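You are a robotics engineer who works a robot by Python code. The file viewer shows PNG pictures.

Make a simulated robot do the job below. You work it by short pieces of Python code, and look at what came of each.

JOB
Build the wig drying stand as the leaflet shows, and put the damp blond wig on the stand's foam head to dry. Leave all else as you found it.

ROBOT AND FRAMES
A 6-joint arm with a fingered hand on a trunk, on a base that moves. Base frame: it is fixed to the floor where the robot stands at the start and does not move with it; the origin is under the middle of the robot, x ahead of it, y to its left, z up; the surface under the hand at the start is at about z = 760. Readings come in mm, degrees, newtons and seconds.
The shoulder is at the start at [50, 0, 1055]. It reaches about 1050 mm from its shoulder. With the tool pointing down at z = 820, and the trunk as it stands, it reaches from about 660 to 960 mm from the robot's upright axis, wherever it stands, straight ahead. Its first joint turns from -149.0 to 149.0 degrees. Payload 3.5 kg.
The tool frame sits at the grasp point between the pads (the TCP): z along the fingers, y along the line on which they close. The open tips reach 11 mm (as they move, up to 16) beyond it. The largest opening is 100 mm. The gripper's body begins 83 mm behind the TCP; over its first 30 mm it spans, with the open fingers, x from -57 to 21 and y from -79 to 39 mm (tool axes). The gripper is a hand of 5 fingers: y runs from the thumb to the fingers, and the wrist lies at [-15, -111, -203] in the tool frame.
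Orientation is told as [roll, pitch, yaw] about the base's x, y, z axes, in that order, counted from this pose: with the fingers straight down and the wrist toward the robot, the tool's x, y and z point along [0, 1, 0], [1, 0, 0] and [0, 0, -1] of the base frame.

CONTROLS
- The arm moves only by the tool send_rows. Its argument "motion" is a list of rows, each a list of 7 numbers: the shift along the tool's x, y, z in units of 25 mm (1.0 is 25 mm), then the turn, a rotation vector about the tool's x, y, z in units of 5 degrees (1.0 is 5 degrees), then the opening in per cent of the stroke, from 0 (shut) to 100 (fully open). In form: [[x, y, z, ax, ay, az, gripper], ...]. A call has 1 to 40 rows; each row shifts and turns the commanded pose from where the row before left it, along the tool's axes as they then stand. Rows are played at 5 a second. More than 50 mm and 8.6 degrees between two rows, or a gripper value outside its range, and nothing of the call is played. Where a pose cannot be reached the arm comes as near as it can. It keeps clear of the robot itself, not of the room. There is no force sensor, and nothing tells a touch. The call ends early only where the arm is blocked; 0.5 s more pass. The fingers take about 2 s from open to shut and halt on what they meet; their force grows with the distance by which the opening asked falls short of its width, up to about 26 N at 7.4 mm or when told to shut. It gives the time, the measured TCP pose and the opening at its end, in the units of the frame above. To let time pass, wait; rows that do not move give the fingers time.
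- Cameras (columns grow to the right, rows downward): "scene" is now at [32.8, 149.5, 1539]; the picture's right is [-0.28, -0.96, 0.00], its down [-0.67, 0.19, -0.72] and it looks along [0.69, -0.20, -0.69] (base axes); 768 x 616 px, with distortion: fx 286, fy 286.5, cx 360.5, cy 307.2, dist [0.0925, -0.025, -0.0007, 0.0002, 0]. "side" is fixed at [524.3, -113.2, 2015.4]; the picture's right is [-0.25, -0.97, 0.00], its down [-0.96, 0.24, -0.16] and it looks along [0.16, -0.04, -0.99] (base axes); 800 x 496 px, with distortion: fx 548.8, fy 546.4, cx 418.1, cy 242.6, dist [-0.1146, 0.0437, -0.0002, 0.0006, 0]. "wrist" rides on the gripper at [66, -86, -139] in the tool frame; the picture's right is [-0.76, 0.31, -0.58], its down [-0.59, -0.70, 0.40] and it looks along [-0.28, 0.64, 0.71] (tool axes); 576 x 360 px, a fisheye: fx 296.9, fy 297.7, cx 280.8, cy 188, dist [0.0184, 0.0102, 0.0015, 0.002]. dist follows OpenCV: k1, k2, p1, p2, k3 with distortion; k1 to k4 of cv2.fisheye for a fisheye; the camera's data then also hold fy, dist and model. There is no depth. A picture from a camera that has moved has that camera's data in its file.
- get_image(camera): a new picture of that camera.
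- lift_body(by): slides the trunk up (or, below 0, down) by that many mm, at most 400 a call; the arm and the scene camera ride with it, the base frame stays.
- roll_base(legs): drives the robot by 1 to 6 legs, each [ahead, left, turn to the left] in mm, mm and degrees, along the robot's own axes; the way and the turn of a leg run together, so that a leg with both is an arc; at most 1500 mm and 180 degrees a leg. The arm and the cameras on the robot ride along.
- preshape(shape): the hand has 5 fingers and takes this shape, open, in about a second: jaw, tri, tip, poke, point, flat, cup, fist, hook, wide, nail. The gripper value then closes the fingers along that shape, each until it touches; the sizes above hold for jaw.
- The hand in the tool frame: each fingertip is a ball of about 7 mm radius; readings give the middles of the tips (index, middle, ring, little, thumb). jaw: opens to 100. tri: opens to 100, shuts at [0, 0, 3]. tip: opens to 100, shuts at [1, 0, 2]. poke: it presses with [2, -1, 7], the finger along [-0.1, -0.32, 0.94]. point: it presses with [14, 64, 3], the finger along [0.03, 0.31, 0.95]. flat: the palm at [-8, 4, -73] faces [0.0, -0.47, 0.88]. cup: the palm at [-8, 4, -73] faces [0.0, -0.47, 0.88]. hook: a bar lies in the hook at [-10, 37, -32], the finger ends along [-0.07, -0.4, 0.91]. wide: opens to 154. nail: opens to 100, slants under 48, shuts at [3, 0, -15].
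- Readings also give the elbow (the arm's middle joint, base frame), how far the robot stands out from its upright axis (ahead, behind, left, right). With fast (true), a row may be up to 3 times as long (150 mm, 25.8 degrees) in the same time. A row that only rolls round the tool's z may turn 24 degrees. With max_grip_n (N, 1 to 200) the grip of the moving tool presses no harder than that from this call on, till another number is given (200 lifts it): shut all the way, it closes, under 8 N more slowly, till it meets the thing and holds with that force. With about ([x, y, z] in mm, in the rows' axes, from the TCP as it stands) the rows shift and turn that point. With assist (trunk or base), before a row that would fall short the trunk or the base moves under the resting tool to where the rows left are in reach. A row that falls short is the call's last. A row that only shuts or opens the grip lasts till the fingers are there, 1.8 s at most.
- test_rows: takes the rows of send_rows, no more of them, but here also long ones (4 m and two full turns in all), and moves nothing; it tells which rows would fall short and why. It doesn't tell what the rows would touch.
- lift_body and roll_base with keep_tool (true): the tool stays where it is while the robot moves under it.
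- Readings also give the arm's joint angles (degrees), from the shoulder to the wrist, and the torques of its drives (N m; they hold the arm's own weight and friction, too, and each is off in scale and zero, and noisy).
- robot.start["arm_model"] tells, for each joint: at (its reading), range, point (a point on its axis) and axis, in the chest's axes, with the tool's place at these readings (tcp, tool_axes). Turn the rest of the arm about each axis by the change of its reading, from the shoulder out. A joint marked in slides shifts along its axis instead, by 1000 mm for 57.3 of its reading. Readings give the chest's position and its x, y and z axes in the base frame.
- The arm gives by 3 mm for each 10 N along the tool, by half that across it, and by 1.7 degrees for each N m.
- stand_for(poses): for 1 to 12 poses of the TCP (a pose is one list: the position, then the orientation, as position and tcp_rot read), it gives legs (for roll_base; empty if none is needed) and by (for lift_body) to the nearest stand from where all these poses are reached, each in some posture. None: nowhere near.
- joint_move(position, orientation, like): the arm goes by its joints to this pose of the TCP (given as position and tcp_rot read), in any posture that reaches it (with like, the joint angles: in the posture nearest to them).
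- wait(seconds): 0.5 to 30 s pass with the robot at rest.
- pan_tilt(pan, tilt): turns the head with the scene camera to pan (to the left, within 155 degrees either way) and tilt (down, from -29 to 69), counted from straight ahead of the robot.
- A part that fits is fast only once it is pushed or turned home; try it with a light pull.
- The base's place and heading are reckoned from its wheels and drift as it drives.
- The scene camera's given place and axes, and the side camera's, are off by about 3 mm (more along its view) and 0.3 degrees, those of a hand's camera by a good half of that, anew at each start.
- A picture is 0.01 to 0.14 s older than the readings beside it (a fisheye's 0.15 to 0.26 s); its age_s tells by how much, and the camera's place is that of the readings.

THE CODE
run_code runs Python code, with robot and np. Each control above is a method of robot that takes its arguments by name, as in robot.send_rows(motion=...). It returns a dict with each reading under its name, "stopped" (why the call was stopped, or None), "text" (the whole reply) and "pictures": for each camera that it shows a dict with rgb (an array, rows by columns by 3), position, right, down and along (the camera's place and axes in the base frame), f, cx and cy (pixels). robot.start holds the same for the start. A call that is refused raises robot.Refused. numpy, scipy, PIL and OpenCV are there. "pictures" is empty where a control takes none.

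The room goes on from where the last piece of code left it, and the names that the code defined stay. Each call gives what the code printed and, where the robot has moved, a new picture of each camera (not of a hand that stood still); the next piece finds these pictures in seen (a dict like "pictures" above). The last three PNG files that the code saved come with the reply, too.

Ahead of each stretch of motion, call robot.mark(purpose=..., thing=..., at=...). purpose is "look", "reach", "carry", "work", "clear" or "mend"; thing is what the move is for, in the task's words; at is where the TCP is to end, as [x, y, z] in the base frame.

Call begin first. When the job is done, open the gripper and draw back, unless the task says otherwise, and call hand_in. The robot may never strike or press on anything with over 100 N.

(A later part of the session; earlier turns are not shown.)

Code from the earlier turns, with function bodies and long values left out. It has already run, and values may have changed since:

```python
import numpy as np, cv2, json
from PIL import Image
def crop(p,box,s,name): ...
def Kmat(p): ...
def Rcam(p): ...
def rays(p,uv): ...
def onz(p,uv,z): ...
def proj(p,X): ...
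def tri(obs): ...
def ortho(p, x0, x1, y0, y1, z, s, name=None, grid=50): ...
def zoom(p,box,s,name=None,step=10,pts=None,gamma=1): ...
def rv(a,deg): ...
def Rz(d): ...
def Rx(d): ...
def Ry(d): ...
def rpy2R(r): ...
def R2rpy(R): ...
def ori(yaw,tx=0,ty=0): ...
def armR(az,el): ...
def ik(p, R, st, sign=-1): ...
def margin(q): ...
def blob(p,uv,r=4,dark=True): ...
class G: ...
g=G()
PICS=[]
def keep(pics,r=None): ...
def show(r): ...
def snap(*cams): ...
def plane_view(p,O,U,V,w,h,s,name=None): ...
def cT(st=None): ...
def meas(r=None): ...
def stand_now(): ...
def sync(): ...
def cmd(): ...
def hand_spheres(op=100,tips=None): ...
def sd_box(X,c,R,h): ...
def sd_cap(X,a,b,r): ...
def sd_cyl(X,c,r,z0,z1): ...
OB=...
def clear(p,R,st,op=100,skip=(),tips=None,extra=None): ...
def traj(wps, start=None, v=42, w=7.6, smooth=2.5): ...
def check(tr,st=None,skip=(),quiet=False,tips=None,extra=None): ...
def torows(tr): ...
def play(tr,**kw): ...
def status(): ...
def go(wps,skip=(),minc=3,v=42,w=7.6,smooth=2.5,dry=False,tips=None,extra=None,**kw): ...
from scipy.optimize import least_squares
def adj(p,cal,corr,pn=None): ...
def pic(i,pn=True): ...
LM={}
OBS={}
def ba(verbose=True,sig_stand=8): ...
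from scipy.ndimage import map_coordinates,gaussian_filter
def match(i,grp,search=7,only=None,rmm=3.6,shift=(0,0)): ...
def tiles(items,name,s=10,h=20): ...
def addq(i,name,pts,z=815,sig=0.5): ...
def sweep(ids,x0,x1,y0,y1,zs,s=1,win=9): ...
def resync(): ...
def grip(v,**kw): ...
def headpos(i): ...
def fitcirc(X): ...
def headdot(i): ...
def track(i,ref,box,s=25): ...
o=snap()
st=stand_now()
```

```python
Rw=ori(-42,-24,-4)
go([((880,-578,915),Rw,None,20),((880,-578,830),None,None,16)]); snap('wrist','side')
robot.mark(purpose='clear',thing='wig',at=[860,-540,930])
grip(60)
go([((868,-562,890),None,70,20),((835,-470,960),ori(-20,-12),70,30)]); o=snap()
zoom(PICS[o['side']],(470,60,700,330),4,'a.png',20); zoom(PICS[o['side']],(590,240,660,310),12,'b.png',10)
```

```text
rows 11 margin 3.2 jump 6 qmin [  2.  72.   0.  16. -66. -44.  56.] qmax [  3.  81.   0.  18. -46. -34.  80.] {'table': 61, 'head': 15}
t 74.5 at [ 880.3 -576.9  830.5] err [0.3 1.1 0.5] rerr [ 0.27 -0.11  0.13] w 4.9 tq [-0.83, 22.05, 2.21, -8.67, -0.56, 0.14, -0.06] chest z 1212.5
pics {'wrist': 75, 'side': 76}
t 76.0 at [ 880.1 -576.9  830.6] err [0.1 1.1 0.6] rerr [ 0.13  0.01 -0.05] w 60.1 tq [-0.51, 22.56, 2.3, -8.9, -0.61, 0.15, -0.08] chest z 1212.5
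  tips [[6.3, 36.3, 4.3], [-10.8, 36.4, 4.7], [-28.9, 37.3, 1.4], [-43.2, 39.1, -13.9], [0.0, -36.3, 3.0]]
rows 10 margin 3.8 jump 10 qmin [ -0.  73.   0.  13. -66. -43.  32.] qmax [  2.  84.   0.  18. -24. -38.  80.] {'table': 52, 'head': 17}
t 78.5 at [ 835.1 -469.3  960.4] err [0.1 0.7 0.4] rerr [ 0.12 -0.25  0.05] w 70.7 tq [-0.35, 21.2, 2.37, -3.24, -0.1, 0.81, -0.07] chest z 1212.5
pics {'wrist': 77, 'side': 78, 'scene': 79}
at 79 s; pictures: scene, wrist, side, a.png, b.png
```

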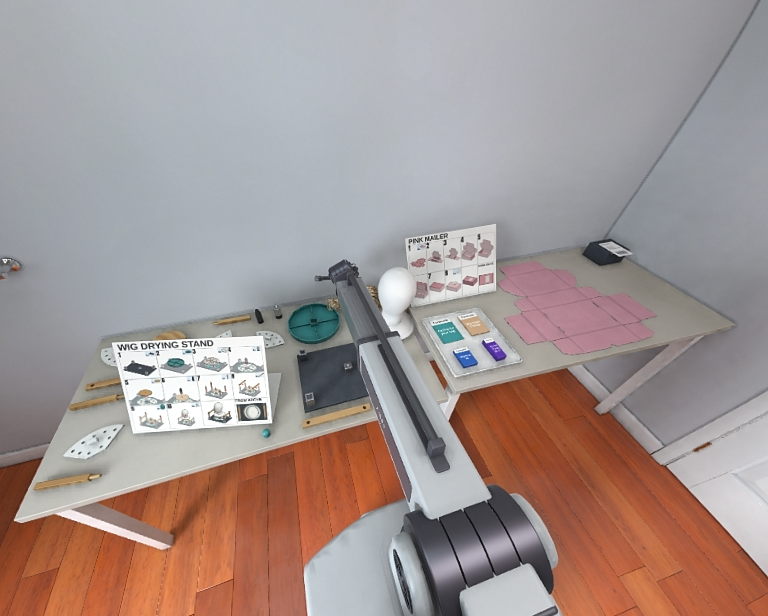

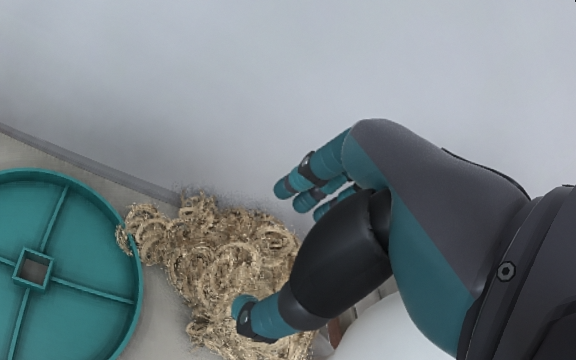

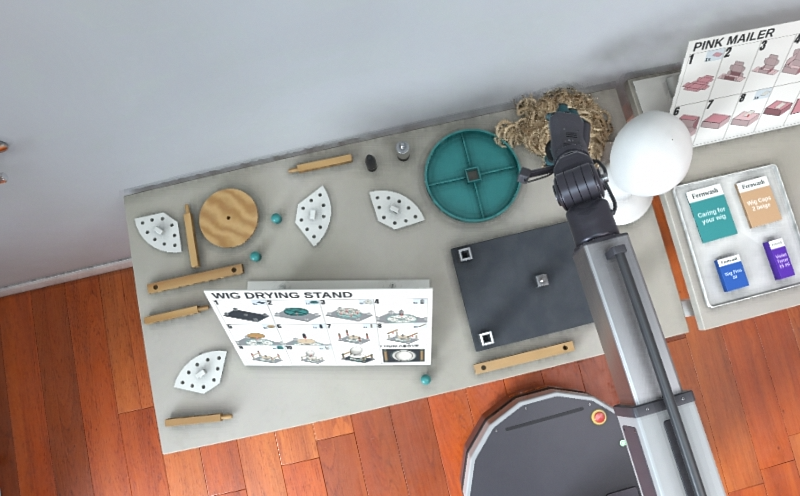

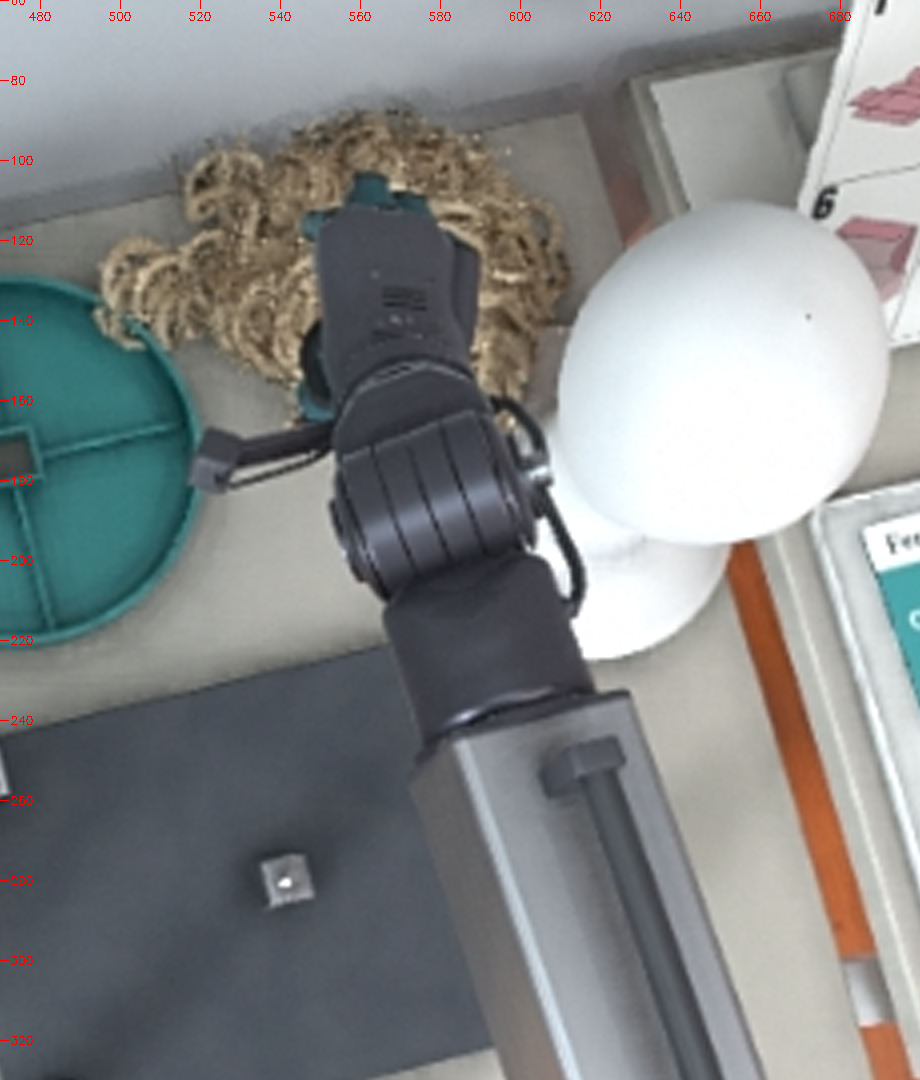

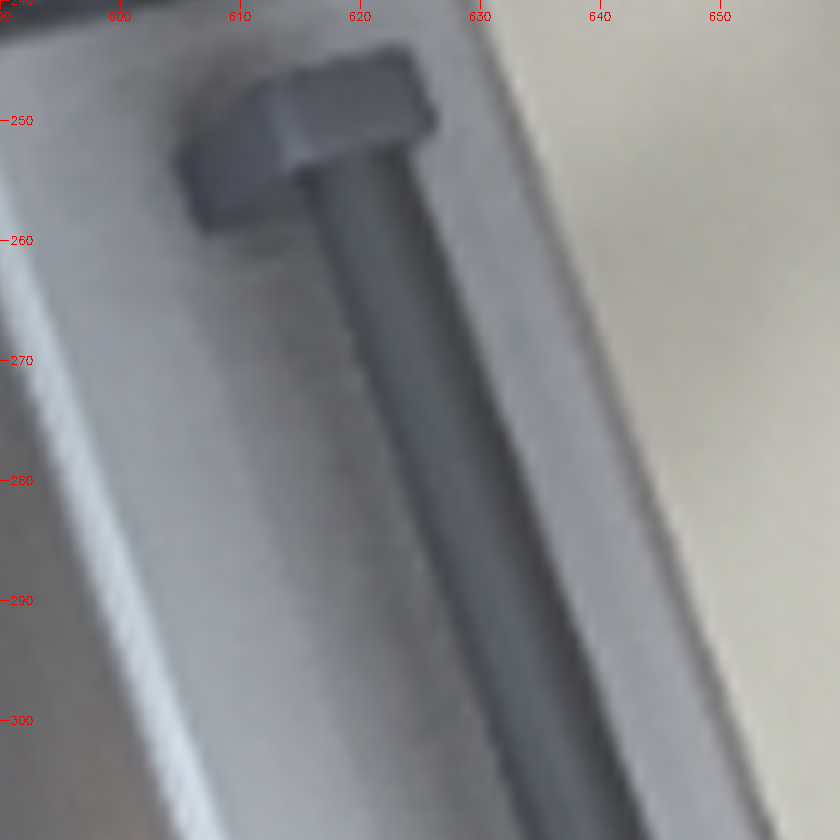

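```python
def shape(s):
    r=robot.preshape(shape=s); g.last=r; g.shape=s; g.grip=100.; print(s,r['gripper_width'],r['fingertips']); status()
OB['wig']=lambda X:sd_cyl(X,(900,-560),90,756,850)
robot.mark(purpose='reach',thing='drip tray',at=[849,-330,776])
shape('tri'); resync()
go([((835,-345,900),ori(-1),70)]); o1=snap('wrist','side','scene'); print(g.last['fingertips'])
go([((849,-330,830),None,60,25)]); o2=snap('wrist'); print(g.last['fingertips'])
zoom(PICS[o1['wrist']],(0,60,360,360),3.5,'a.png',20); zoom(PICS[o2['wrist']],(60,130,360,360),4.5,'b.png',20); zoom(PICS[o1['side']],(590,240,660,310),12,'c.png',10)
```

```text
tri 99.3 [[9.6, 55.0, -0.1], [-9.6, 57.5, 4.2], [-24.4, -14.7, -34.5], [-34.6, -12.8, -40.1], [-0.3, -58.1, 3.1]]
t 79.4 at [ 835.2 -469.4  960.2] err [0.2 0.6 0.2] rerr [ 0.12 -0.25 -0.05] w 99.3 tq [-0.44, 21.05, 2.36, -3.65, -0.19, 0.84, -0.05] chest z 1212.5
rows 6 margin 18.2 jump 7 qmin [ -6.  82.   0.  14. -23. -45.   9.] qmax [ -0.  84.   0.  16.  -6. -39.  31.] {}
t 81.1 at [ 834.9 -346.3  899.3] err [-0.1 -1.3 -0.7] rerr [-0.1   0.1   0.41] w 69.9 tq [-0.06, 22.33, 2.3, -4.76, 0.13, 0.91, -0.11] chest z 1212.5
pics {'wrist': 80, 'side': 81, 'scene': 82}
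[[7.7, 40.5, 3.8], [-9.2, 42.2, 3.4], [-24.2, -18.1, -40.5], [-32.7, -16.5, -49.3], [0.4, -41.4, 2.8]]
rows 6 margin 8.8 jump 1 qmin [ -7.  77.   0.  16.  -7. -45.   9.] qmax [ -6.  81.   0.  17.  -6. -40.  11.] {'table': 62}
t 82.8 at [ 849.1 -331.1  830.5] err [ 0.1 -1.1  0.5] rerr [0.   0.   0.31] w 59.7 tq [-0.47, 22.88, 2.48, -7.05, 0.09, 0.84, -0.08] chest z 1212.5
pics {'wrist': 83}
[[8.1, 36.5, 3.8], [-9.2, 36.7, 4.8], [-24.2, -18.1, -40.5], [-32.7, -16.5, -49.3], [0.1, -37.3, 2.7]]
at 83 s; pictures: scene, wrist, side, a.png, b.png, c.png
```

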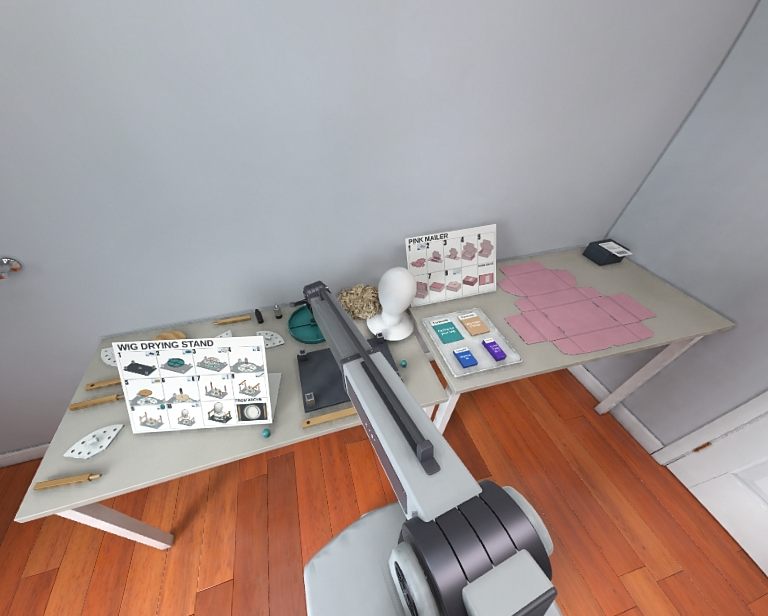

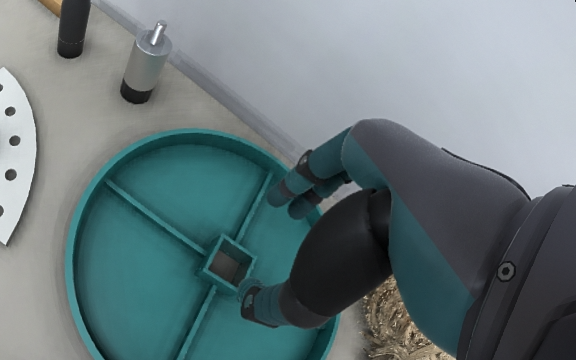

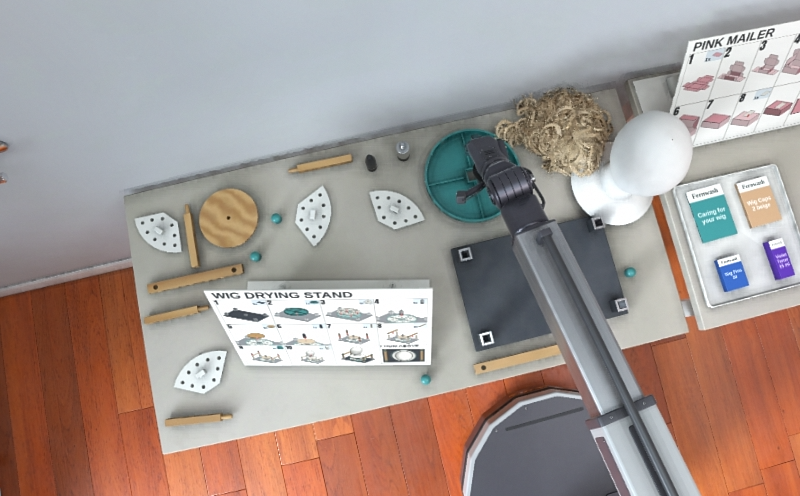

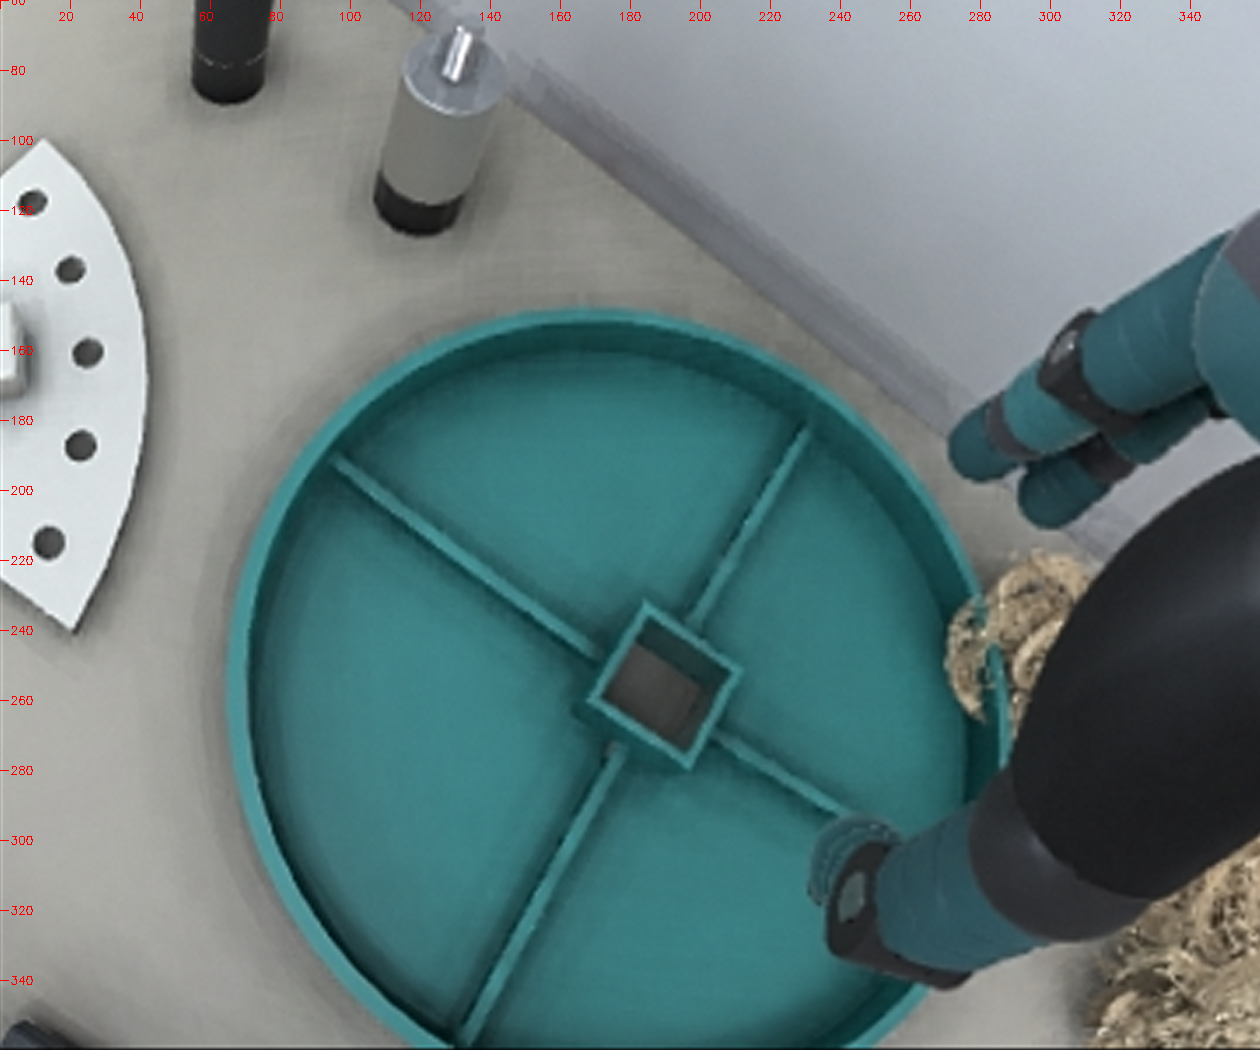

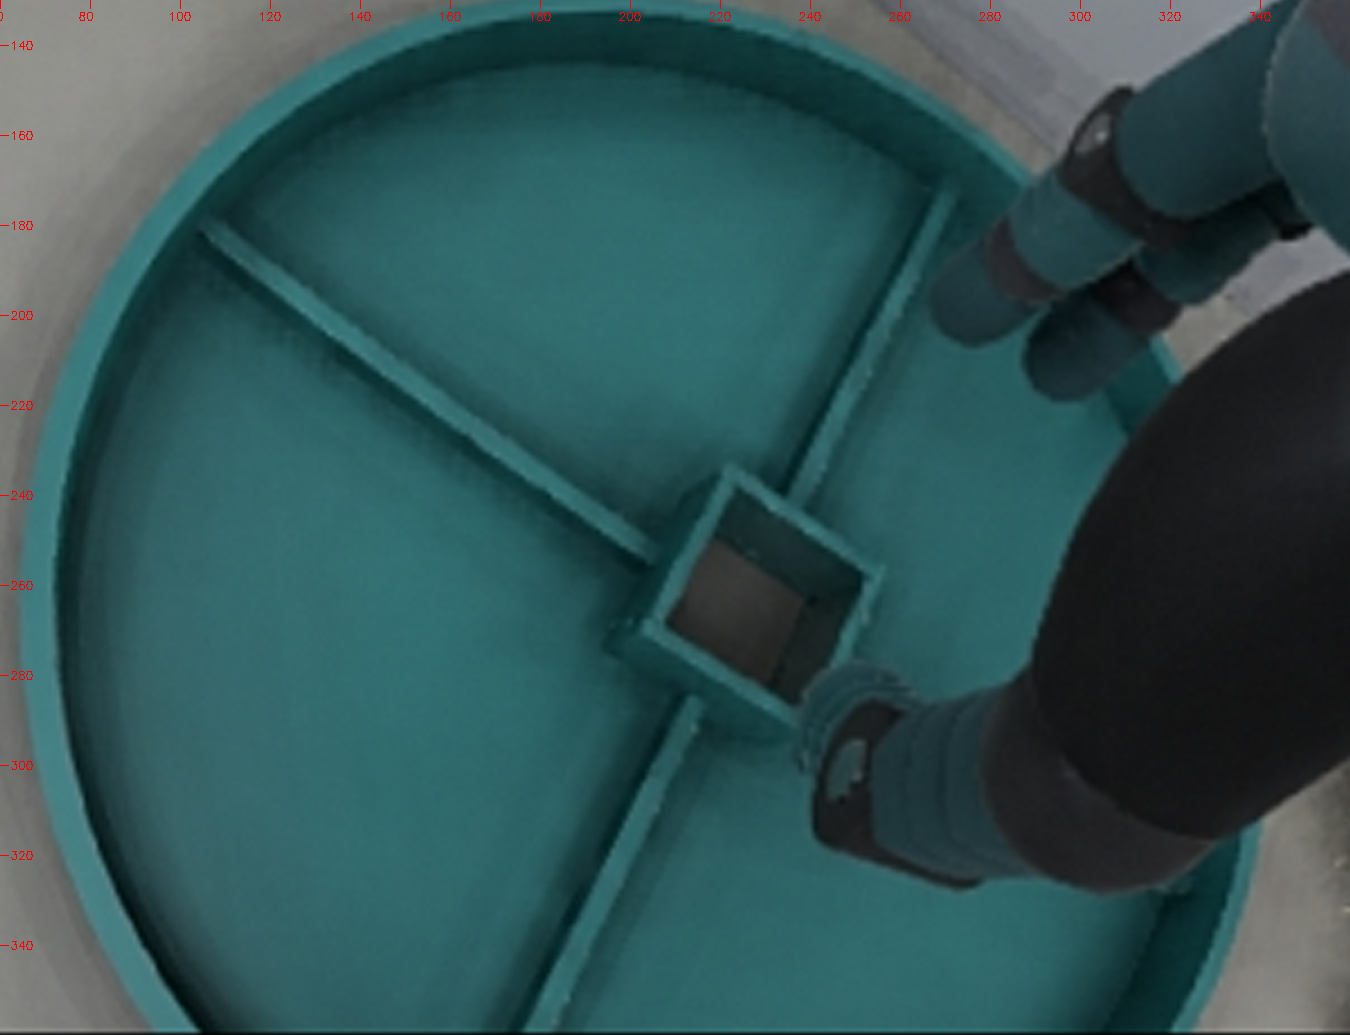

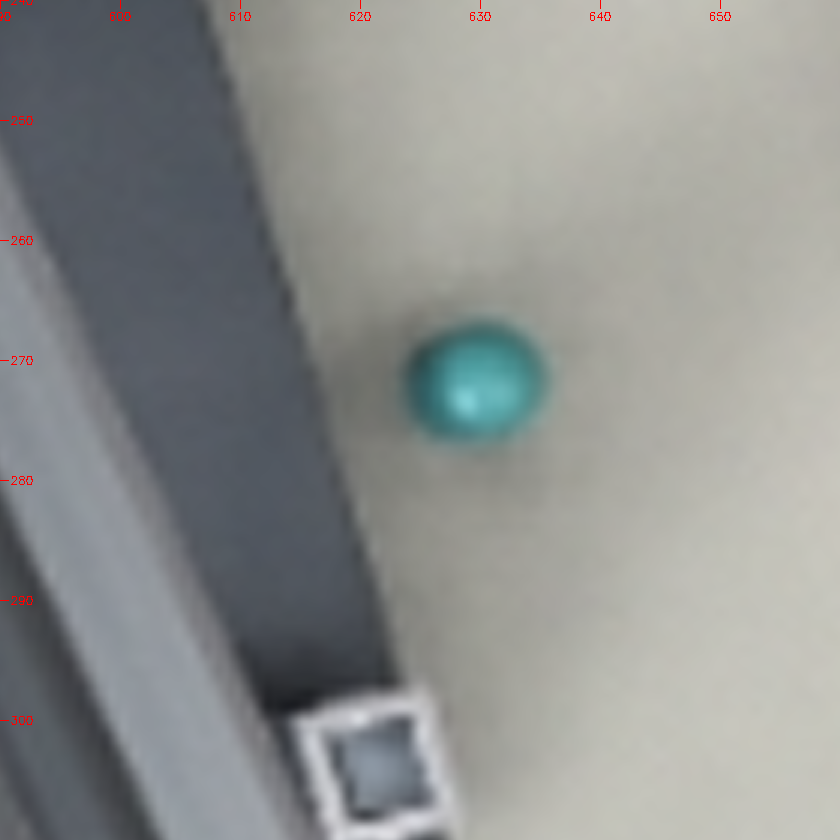

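```python
def seg(a,b,pol=0,n=None,m=0.12):
    a=np.array(a,float);b=np.array(b,float); n=n or 9; t=np.linspace(m,1-m,n)[:,None]; d=(b-a)/np.linalg.norm(b-a)
    return np.c_[a+(b-a)*t,np.tile(d,(n,1)),np.full(n,pol)]
def sq(c,yaw,w,pol=0,h=None,sides=(0,1,2,3),n=9):
    h=h or w; R=Rz(yaw) if yaw else np.eye(3); K=[np.array(c)+R@np.array([a*w/2,b*h/2,0]) for a,b in ((1,-1),(1,1),(-1,1),(-1,-1))]
    return np.vstack([seg(K[i],K[(i+1)%4],pol,n) for i in sides])   # sides: +x,+y,-x,-y ; pol +1: inside brighter
def circ(c,r,pol=0,a0=0,a1=360,n=36,R=np.eye(3)):
    t=np.radians(np.linspace(a0,a1,n,endpoint=(a1-a0<360)))
    return np.c_[np.array(c)+r*np.c_[np.cos(t),np.sin(t),0*t]@R.T,np.c_[-np.sin(t),np.cos(t),0*t]@R.T,np.full(n,pol)]
def handmask(p):
    # rough: capsules of the hand in the picture
    m=np.zeros(p['rgb'].shape[:2],np.uint8)
    if p['cam']!='wrist': return m
    cv2.fillPoly(m,[np.array([(338,150),(352,118),(400,116),(576,170),(576,360),(430,360),(392,285),(320,332),(280,322),(275,290),(292,250),(330,205),(345,190)],np.int32)],1)
    R=rpy2R(p['rpy']); q=PICS[p['id']]
    for k,(t,base) in enumerate(zip(p['tips'],[(352,140),(360,165),(365,185),(370,200),(300,305)])):
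        if k in (2,3) and t[2]<-30: continue
        X=p['tcp']+R@t; u=proj(q,X); r=8.5*q['f']/np.linalg.norm(X-q['position'])
        cv2.line(m,tuple(np.round(u).astype(int)),base,1,int(2*r+(10 if k==4 else 4)))
    return m
def edgefit(model,x0,ps,sig,rngs=(4,2.5,1.5,1.5),name=None,thr=2.0,masks=None,s=8,box=None):
    x=np.array(x0,float); x0=x.copy(); sig=np.array(sig,float)
    IM=[gaussian_filter(np.sqrt(p['rgb'].astype(float))*16,(0.5,0.5,0)) for p in ps]; MK=masks or [handmask(p) for p in ps]
    for rng in rngs:
        data=[]
        for k,p in enumerate(ps):
            E=model(x,k); u=proj(p,E[:,:3]).reshape(-1,2); t=proj(p,E[:,:3]+E[:,3:6]*.5).reshape(-1,2)-u; t/=np.linalg.norm(t,axis=1)[:,None]; nn=np.c_[-t[:,1],t[:,0]]  # outward for CCW seen from above
            d=np.arange(-rng-1,rng+1.01,.25); H,Wd=IM[k].shape[:2]
            pr=0
            for a in (-.8,0,.8):
                S_=u[:,None]+nn[:,None]*d[None,:,None]+a*t[:,None]
                pr=pr+np.stack([map_coordinates(IM[k][...,c],[S_[...,1],S_[...,0]],order=1,mode='nearest') for c in range(3)],-1)/3
            gr=(pr[:,4:]-pr[:,:-4]); dd=d[2:-2]; mag=np.linalg.norm(gr,axis=2)/1.73; sg=-gr.mean(2)
            sc=np.where(E[:,6:7]==0,mag,np.clip(sg*E[:,6:7],0,None)); j=(sc*np.exp(-dd**2/(2*(rng*1.2)**2))).argmax(1); I=np.arange(len(j))
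            for _ in range(3):
                j=np.clip(j,1,len(dd)-2); j=j+np.array([sc[I,j-1],sc[I,j],sc[I,j+1]]).argmax(0)-1
            ok=(j>0)&(j<len(dd)-1); j=np.clip(j,1,len(dd)-2); a_,b_,c_=sc[I,j-1],sc[I,j],sc[I,j+1]; off=dd[j]+.25*np.clip(.5*(a_-c_)/(a_-2*b_+c_-1e-9),-1,1)
            ui=np.round(u).astype(int); ins=(ui[:,0]>3)&(ui[:,0]<Wd-4)&(ui[:,1]>3)&(ui[:,1]<H-4); ok&=ins&(b_>thr)&(MK[k][np.clip(ui[:,1],0,H-1),np.clip(ui[:,0],0,Wd-1)]==0)
            data.append((u+nn*off[:,None],nn,ok,np.clip(b_/12,0.3,1)))
        def f(x): return np.concatenate([(((proj(p,model(x,k)[:,:3]).reshape(-1,2)-tg)*nn).sum(1)*w/0.35)[ok] for k,(p,(tg,nn,ok,w)) in enumerate(zip(ps,data))]+[(x-x0)/sig])
        sol=least_squares(f,x,loss='soft_l1',f_scale=1.,x_scale=np.minimum(sig,1)); x=sol.x
    r=sol.fun[:-len(x)]; sd=np.sqrt(np.diag(np.linalg.inv(sol.jac.T@sol.jac)))
    ims=[]
    for k,p in enumerate(ps):
        u=proj(p,model(x,k)[:,:3]).reshape(-1,2); ok=data[k][2]; c=(u.min(0)+u.max(0))/2; h=max((u.max(0)-u.min(0)).max()/2+8,12); sc=(box or 400)/(2*h)
        b=(c[0]-h,c[1]-h,c[0]+h+1,c[1]+h+1); im=zoom(p,b,sc,None,0,gamma=0.8)[:box or 400,:box or 400].copy()
        for (a,b_),o_ in zip((u-b[:2])*sc,ok): cv2.circle(im,(int(round(a)),int(round(b_))),1 if sc<6 else 2,(255,0,255) if o_ else (255,255,0),-1)
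        cv2.putText(im,str(p['id']),(4,16),0,0.55,(0,255,0),2); ims.append(im)
    SHEET.extend(ims)
    g.fit=dict(sd=sd,n=len(r),rms=float(np.sqrt(np.mean(np.minimum(r**2,25)))*.35))
    return x
SHEET=[]
def sheet(name='a.png'):
    ims=list(SHEET); SHEET.clear(); nc=min(len(ims),1600//ims[0].shape[1])
    while len(ims)%nc: ims.append(np.zeros_like(ims[0]))
    Image.fromarray(np.vstack([np.hstack(ims[k:k+nc]) for k in range(0,len(ims),nc)])).save(name)
def ring_obs(i,name,wo,wi,yaw=-1,rngs=(4,2.5,1.5,1.5),sig=0.25,c=None):
    p=pic(i); c=LM[name] if c is None else c
    def m(x,k):
        E=[sq((x[0],x[1],c[2]),x[2],x[3],1)]
        if wi: E.append(sq((x[0],x[1],c[2]),x[2],x[4],-1))
        return np.vstack(E)
    x=edgefit(m,[c[0],c[1],yaw,wo,wi or 1],[p],[4,4,2,.5,.5],rngs); OBS[i,name]=(proj(p,(x[0],x[1],c[2])),sig); print(name,i,x,'n',g.fit['n'],'rms %.2f'%g.fit['rms']); return x
for nm in ('BL','FL','FR','PG','HB'): LM[nm]=np.mean([LM[nm+'.'+k] for k in 'abcd'],0)
LM['FL'][2]=812; LM['FR']=onz(pic(2),proj(pic(2),LM['FR']),812); LM['BR']=LM['BL']+LM['FR']-LM['FL']
for k in [k for k in OBS if '.' in k[1]]: del OBS[k]
for i in (2,6,7,77,80,83): ring_obs(i,'HB',32,26.5)
for i in (2,6,7): ring_obs(i,'BL',26.5,17.5)
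for i in (2,6): ring_obs(i,'FL',26.5,17.5)
for i in (81,): ring_obs(i,'FR',26.5,17.5); ring_obs(i,'BR',26.5,17.5)
for i in (39,42): ring_obs(i,'BR',26.5,17.5,rngs=(7,4,2.5,1.5))
for i in (73,7): ring_obs(i,'PG',23.5,0)
sheet()
```

```text
HB 2 [ 850.11 -330.36   -1.38   33.87   25.93] n 72 rms 0.16
HB 6 [ 849.94 -329.77   -1.54   34.21   25.95] n 66 rms 0.20
HB 7 [ 849.98 -329.38   -1.06   33.84   26.34] n 68 rms 0.12
HB 77 [ 848.08 -327.61   -1.22   33.49   27.76] n 72 rms 0.14
HB 80 [ 848.88 -328.77   -1.25   33.21   27.41] n 72 rms 0.17
HB 83 [ 848.11 -330.     -1.58   33.33   27.44] n 67 rms 0.30
BL 2 [ 667.59 -258.41   -1.65   27.18   15.99] n 72 rms 0.15
BL 6 [ 667.26 -258.58   -0.76   26.78   16.11] n 68 rms 0.24
BL 7 [ 667.17 -258.71   -0.74   26.23   16.45] n 57 rms 0.45
FL 2 [ 476.74 -254.97   -0.77   27.41   15.73] n 72 rms 0.15
FL 6 [ 476.59 -255.23   -0.86   26.53   16.6 ] n 69 rms 0.15
FR 81 [ 471.01 -566.08   -0.99   26.95   17.13] n 72 rms 0.15
BR 81 [ 661.83 -570.09   -1.99   27.06   15.79] n 64 rms 0.15
BR 39 [ 659.33 -572.34   -0.6    26.89   16.66] n 61 rms 0.45
BR 42 [ 660.18 -571.04   -0.75   26.96   17.  ] n 61 rms 0.18
PG 73 [ 569.12 -411.56   -2.39   24.82    1.  ] n 36 rms 0.16
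PG 7 [ 569.08 -412.2    -0.39   23.14    1.  ] n 36 rms 0.19
at 83 s; pictures: a.png
```

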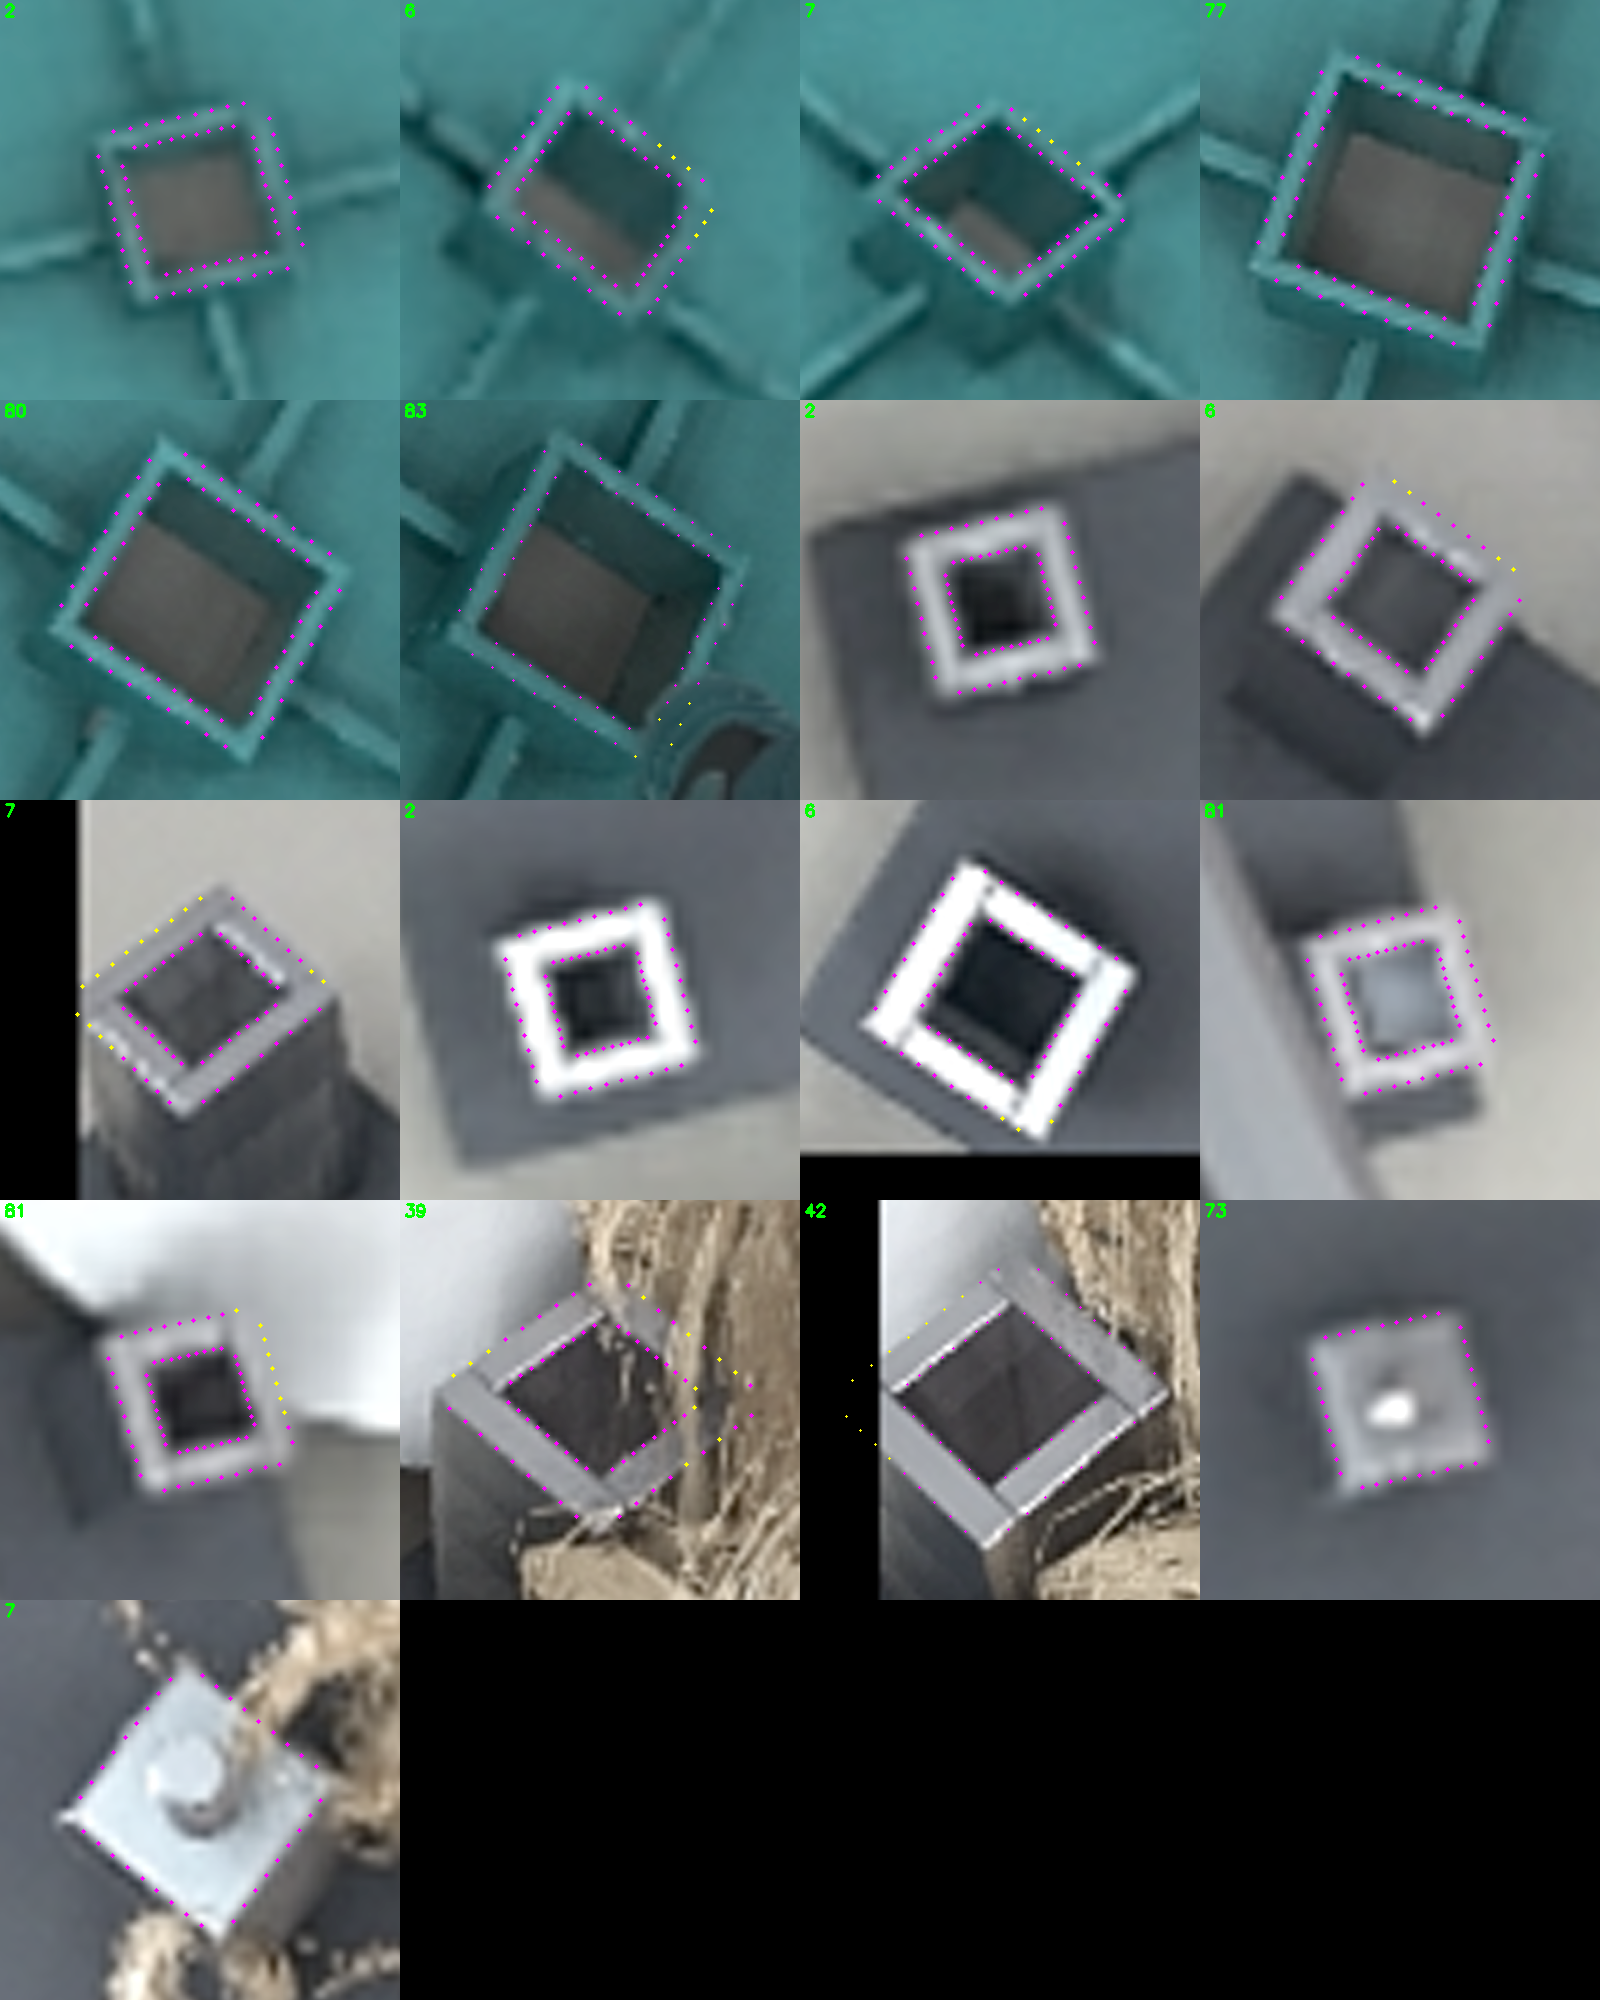

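```python
match(80,'q1',4,only=[0,1,2,3,4],rmm=4.3); match(83,'q1',4,only=[1,2,3,4],rmm=4.3)
OBS[39,'BR']=(OBS[39,'BR'][0],0.6)
ba()
for k in ('HB','PG','BL','FL','FR','BR'): print(k,LM[k])
print('centre from sockets',np.mean([LM[k] for k in ('BL','FL','FR','BR')],0))
for i in (77,80,83): print(i,onz(pic(i,False),OBS[i,'HB'][0],LM['HB'][2]))
print('q1 z',[round(LM['q1_%d'%j][2],1) for j in range(9)])
# rib top, floor, table under the hub
print('rib',tri([(pic(80),(96.5,191.5)),(pic(83),(106.5,180.5))]),tri([(pic(80),(175.3,274)),(pic(83),(214,286))]))
print('floor',tri([(pic(80),(163.5,263)),(pic(83),(194.3,272.5))]))
zoom(PICS[83],(185,225,265,305),12,'a.png',5);zoom(PICS[80],(155,222,225,292),13,'b.png',5)
```

```text
match 80 q1 0 of 5 [200.   0.   1.]
match 83 q1 0 of 4 [160.    0.5   1.5]
side [ 0.03  0.1   0.05 -1.89  0.88  4.74] sd [0.12 0.1  0.12 2.48 2.57 2.23]
wrist [-0.03 -0.15 -0.02  0.12  1.11 -1.46] sd [0.09 0.09 0.09 1.12 0.93 1.57]
scene [-0.35  0.12  0.05 -0.76  2.74  1.01] sd [0.14 0.11 0.14 1.91 2.61 2.3 ]
stand 1 [ 6.36  8.4  -0.19] [1.33 1.91 0.1 ]
 pic 2 side 44 rms 0.07 pn None []
 pic 3 wrist 29 rms 0.18 pn [ 0.02 -0.02 -0.05 -0.39 -0.5   0.7 ] []
 pic 6 wrist 21 rms 0.15 pn [ 0.03  0.01  0.01 -0.04  0.42 -0.11] []
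 pic 7 wrist 11 rms 0.11 pn [ 0.03 -0.02  0.03  0.06  0.28  0.1 ] []
 pic 9 scene 16 rms 0.16 pn [ 0.02  0.    0.01  0.    0.07 -0.03] []
 pic 39 wrist 1 rms 0.33 pn [ 0.01 -0.01  0.02  0.23  0.24 -0.01] []
 pic 42 wrist 1 rms 0.02 pn [ 0.    0.01 -0.   -0.09  0.   -0.06] []
 pic 73 side 1 rms 0.11 pn None []
 pic 77 wrist 1 rms 0.21 pn [-0.08 -0.02 -0.03  0.22 -0.74 -0.03] []
 pic 80 wrist 1 rms 0.07 pn [-0.02  0.02 -0.01 -0.23 -0.2  -0.05] []
 pic 81 side 2 rms 0.12 pn None []
 pic 83 wrist 1 rms 0.09 pn [ 0.03 -0.01  0.02  0.24  0.44 -0.04] []
HB [ 846.86 -327.2   778.47]
PG [ 567.95 -409.7   794.36]
BL [ 665.59 -256.6   812.29]
FL [ 474.92 -253.79  807.37]
FR [ 469.94 -563.71  811.22]
BR [ 659.73 -566.24  815.1 ]
centre from sockets [ 567.54 -410.08  811.49]
77 [ 846.47 -325.8   778.47]
80 [ 847.29 -326.87  778.47]
83 [ 846.55 -327.83  778.47]
q1 z [np.float64(761.8), np.float64(761.4), np.float64(761.1), np.float64(761.7), np.float64(760.1), np.float64(761.2), np.float64(761.0), np.float64(761.1), np.float64(761.5)]
rib (array([ 847.49, -221.87,  771.89]), array([0.04, 0.04])) (array([ 824.09, -322.49,  780.09]), array([0.71, 0.71]))
floor (array([ 833.35, -311.46,  756.43]), array([0.21, 0.21]))
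at 83 s; pictures: a.png, b.png
```

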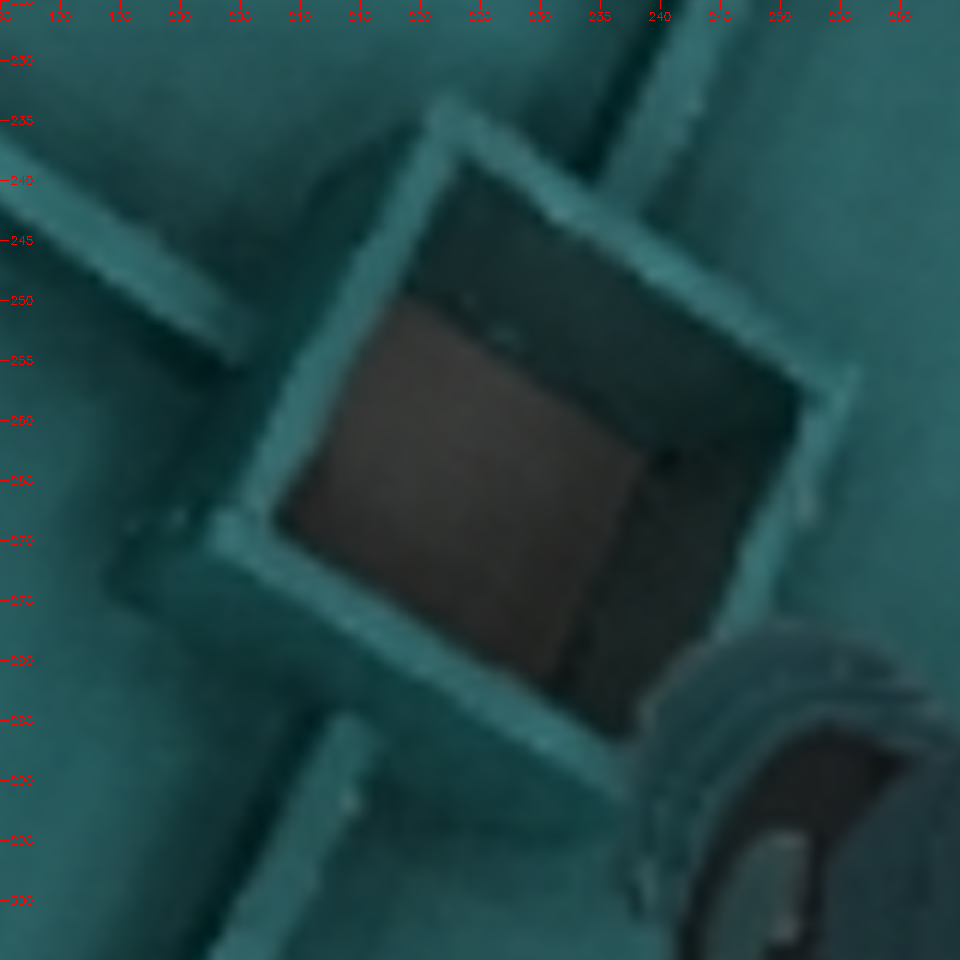

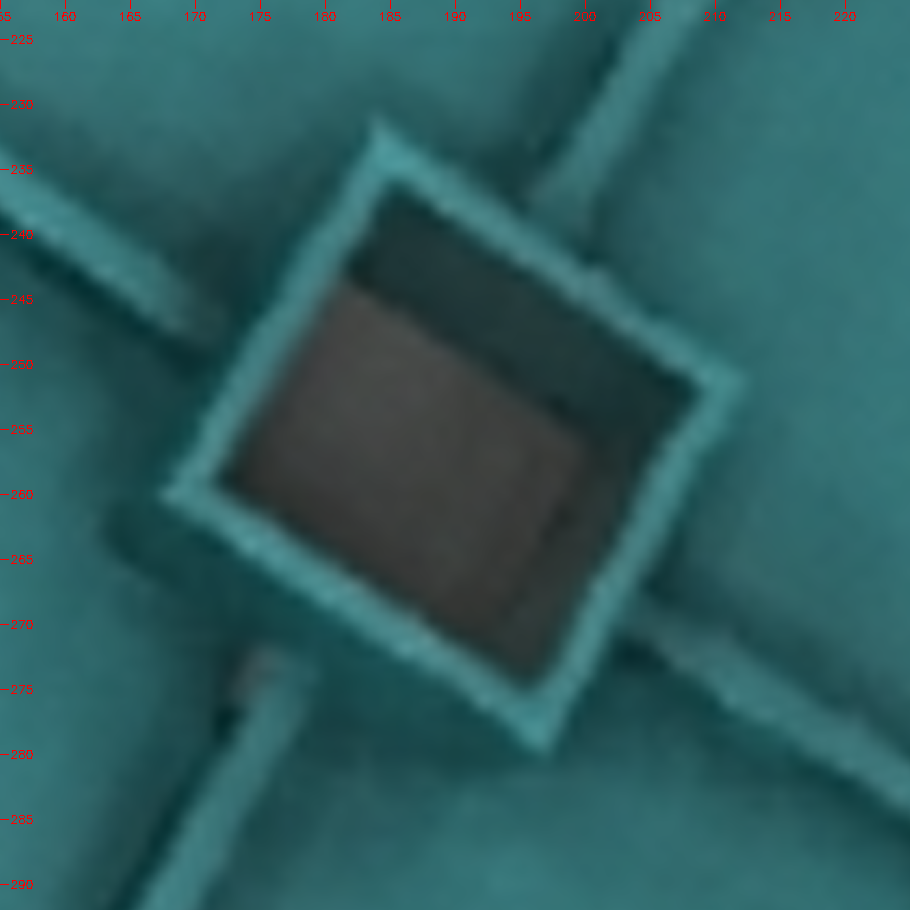

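```python
def onplane(p,uv,P0,n):
    d=rays(p,uv); o=np.array(p['position']); r=o+d*((np.array(P0)-o)@np.array(n)/(d@np.array(n)))[:,None]; return r[0] if len(r)==1 else r
print(onplane(pic(83),[(214.5,285),(194,273.5),(203,269)],(830.4,-327,0),(1,-0.02,0)))
print(onplane(pic(83),[(240.5,263),(219,249.5)],(860.8,-327,0),(1,-0.02,0)))
p=pic(80); u=proj(p,[LM['q1_%d'%j] for j in range(5)]); print(u)
for a in u[1:]: print(blob(p,a,7))
```

```text
[[ 830.4  -327.03  765.42]
 [ 830.74 -310.12  762.68]
 [ 830.74 -309.91  781.48]]
[[ 860.51 -341.72  757.56]
 [ 860.92 -320.83  756.35]]
[[ 10.45 118.23]
 [ 21.59 137.25]
 [ 26.4  160.71]
 [ 24.37 186.97]
 [ 15.95 214.4 ]]
[ 19.88 137.21]
[ 24.81 160.84]
[ 22.79 187.4 ]
[ 13.69 215.09]
at 83 s; pictures: none, as the robot has not moved
```

```python
def match(i,grp,search=7,only=None,rmm=4.3,shift=(0,0)):
    p=pic(i); ns=[n for n in LM if n.startswith(grp+'_') and (only is None or int(n.split('_')[1]) in only)]
    X=np.array([LM[n] for n in ns]); uv=proj(p,X).reshape(-1,2)+shift; H,Wd=p['rgb'].shape[:2]
    rad=rmm*p['f']/np.linalg.norm(X-p['position'],axis=1).mean(); gr=p['rgb'].astype(float).mean(2)
    dog=gaussian_filter(gr,rad*1.6+0.5)-gaussian_filter(gr,rad*0.6)
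    best=max((np.arctan(map_coordinates(dog,[uv[:,1]+b,uv[:,0]+a],order=1)/60).sum(),a,b) for a in np.arange(-search,search+.1,.5) for b in np.arange(-search,search+.1,.5))
    k=0; mk=handmask(p)
    for n,u in zip(ns,uv+best[1:]):
        R=rad*1.25+1.6
        if R+4<u[0]<Wd-R-4 and R+4<u[1]<H-R-4 and not mk[int(u[1]-R):int(u[1]+R),int(u[0]-R):int(u[0]+R)].any():
            try: b=blob(p,u,R)
            except Exception: continue
            if np.linalg.norm(b-u)<max(1.5,rad*.6): OBS[i,n]=(b,0.2+0.04*rad); k+=1
    print('match',i,grp,k,'of',len(ns),np.round(best,1))
match(80,'q1',4,only=[0,1,2,3,4]); match(83,'q1',4,only=[1,2,3,4]); match(1,'q4',3); ba(False)
print(g.cal['wrist'],g.corr[1]); 
for k in ('HB','PG'): print(k,LM[k])
H=onz(pic(83,False),OBS[83,'HB'][0],LM['HB'][2]); print(H)
resync()
go([((H[0],H[1],800),ori(-1.3),50,20),((H[0],H[1],778),None,None,10)]); snap('wrist')
grip(0); o=snap('wrist')
zoom(PICS[o['wrist']],(180,170,360,330),6,'a.png',10)
```

```text
match 80 q1 4 of 5 [ 4.8 -1.5  0. ]
match 83 q1 2 of 4 [ 3.2  1.  -1. ]
match 1 q4 6 of 9 [6.8 0.  2. ]
[ 0.03 -0.2   0.12  0.6   1.92 -1.65] [ 4.69  9.24 -0.08]
HB [ 845.18 -324.58  779.7 ]
PG [ 566.57 -407.42  795.03]
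[ 844.61 -325.29  779.7 ]
rows 7 margin 5.8 jump 1 qmin [ -7.  73.   0.  17.  -8. -40.  11.] qmax [ -7.  77.   0.  18.  -7. -37.  13.] {'table': 10}
t 84.7 at [ 845.3 -325.1  781.3] err [0.7 0.2 3.3] rerr [-0.09  0.3   0.02] w 51.9 tq [-0.15, 14.62, 2.34, -6.28, -0.01, -0.21, -0.2] chest z 1213.0
pics {'wrist': 84}
t 86.0 at [ 844.8 -324.7  781.2] err [0.2 0.6 3.2] rerr [-0.09  0.4   0.12] w 39.3 tq [-0.3, 15.05, 2.34, -4.16, -0.08, 0.37, -0.12] chest z 1213.0
  tips [[7.5, 23.3, 4.0], [-9.4, 23.7, 3.7], [-23.5, -17.7, -40.9], [-34.5, -16.5, -48.9], [0.0, -30.2, 3.3]]
pics {'wrist': 85}
at 86 s; pictures: scene, wrist, side, a.png
```

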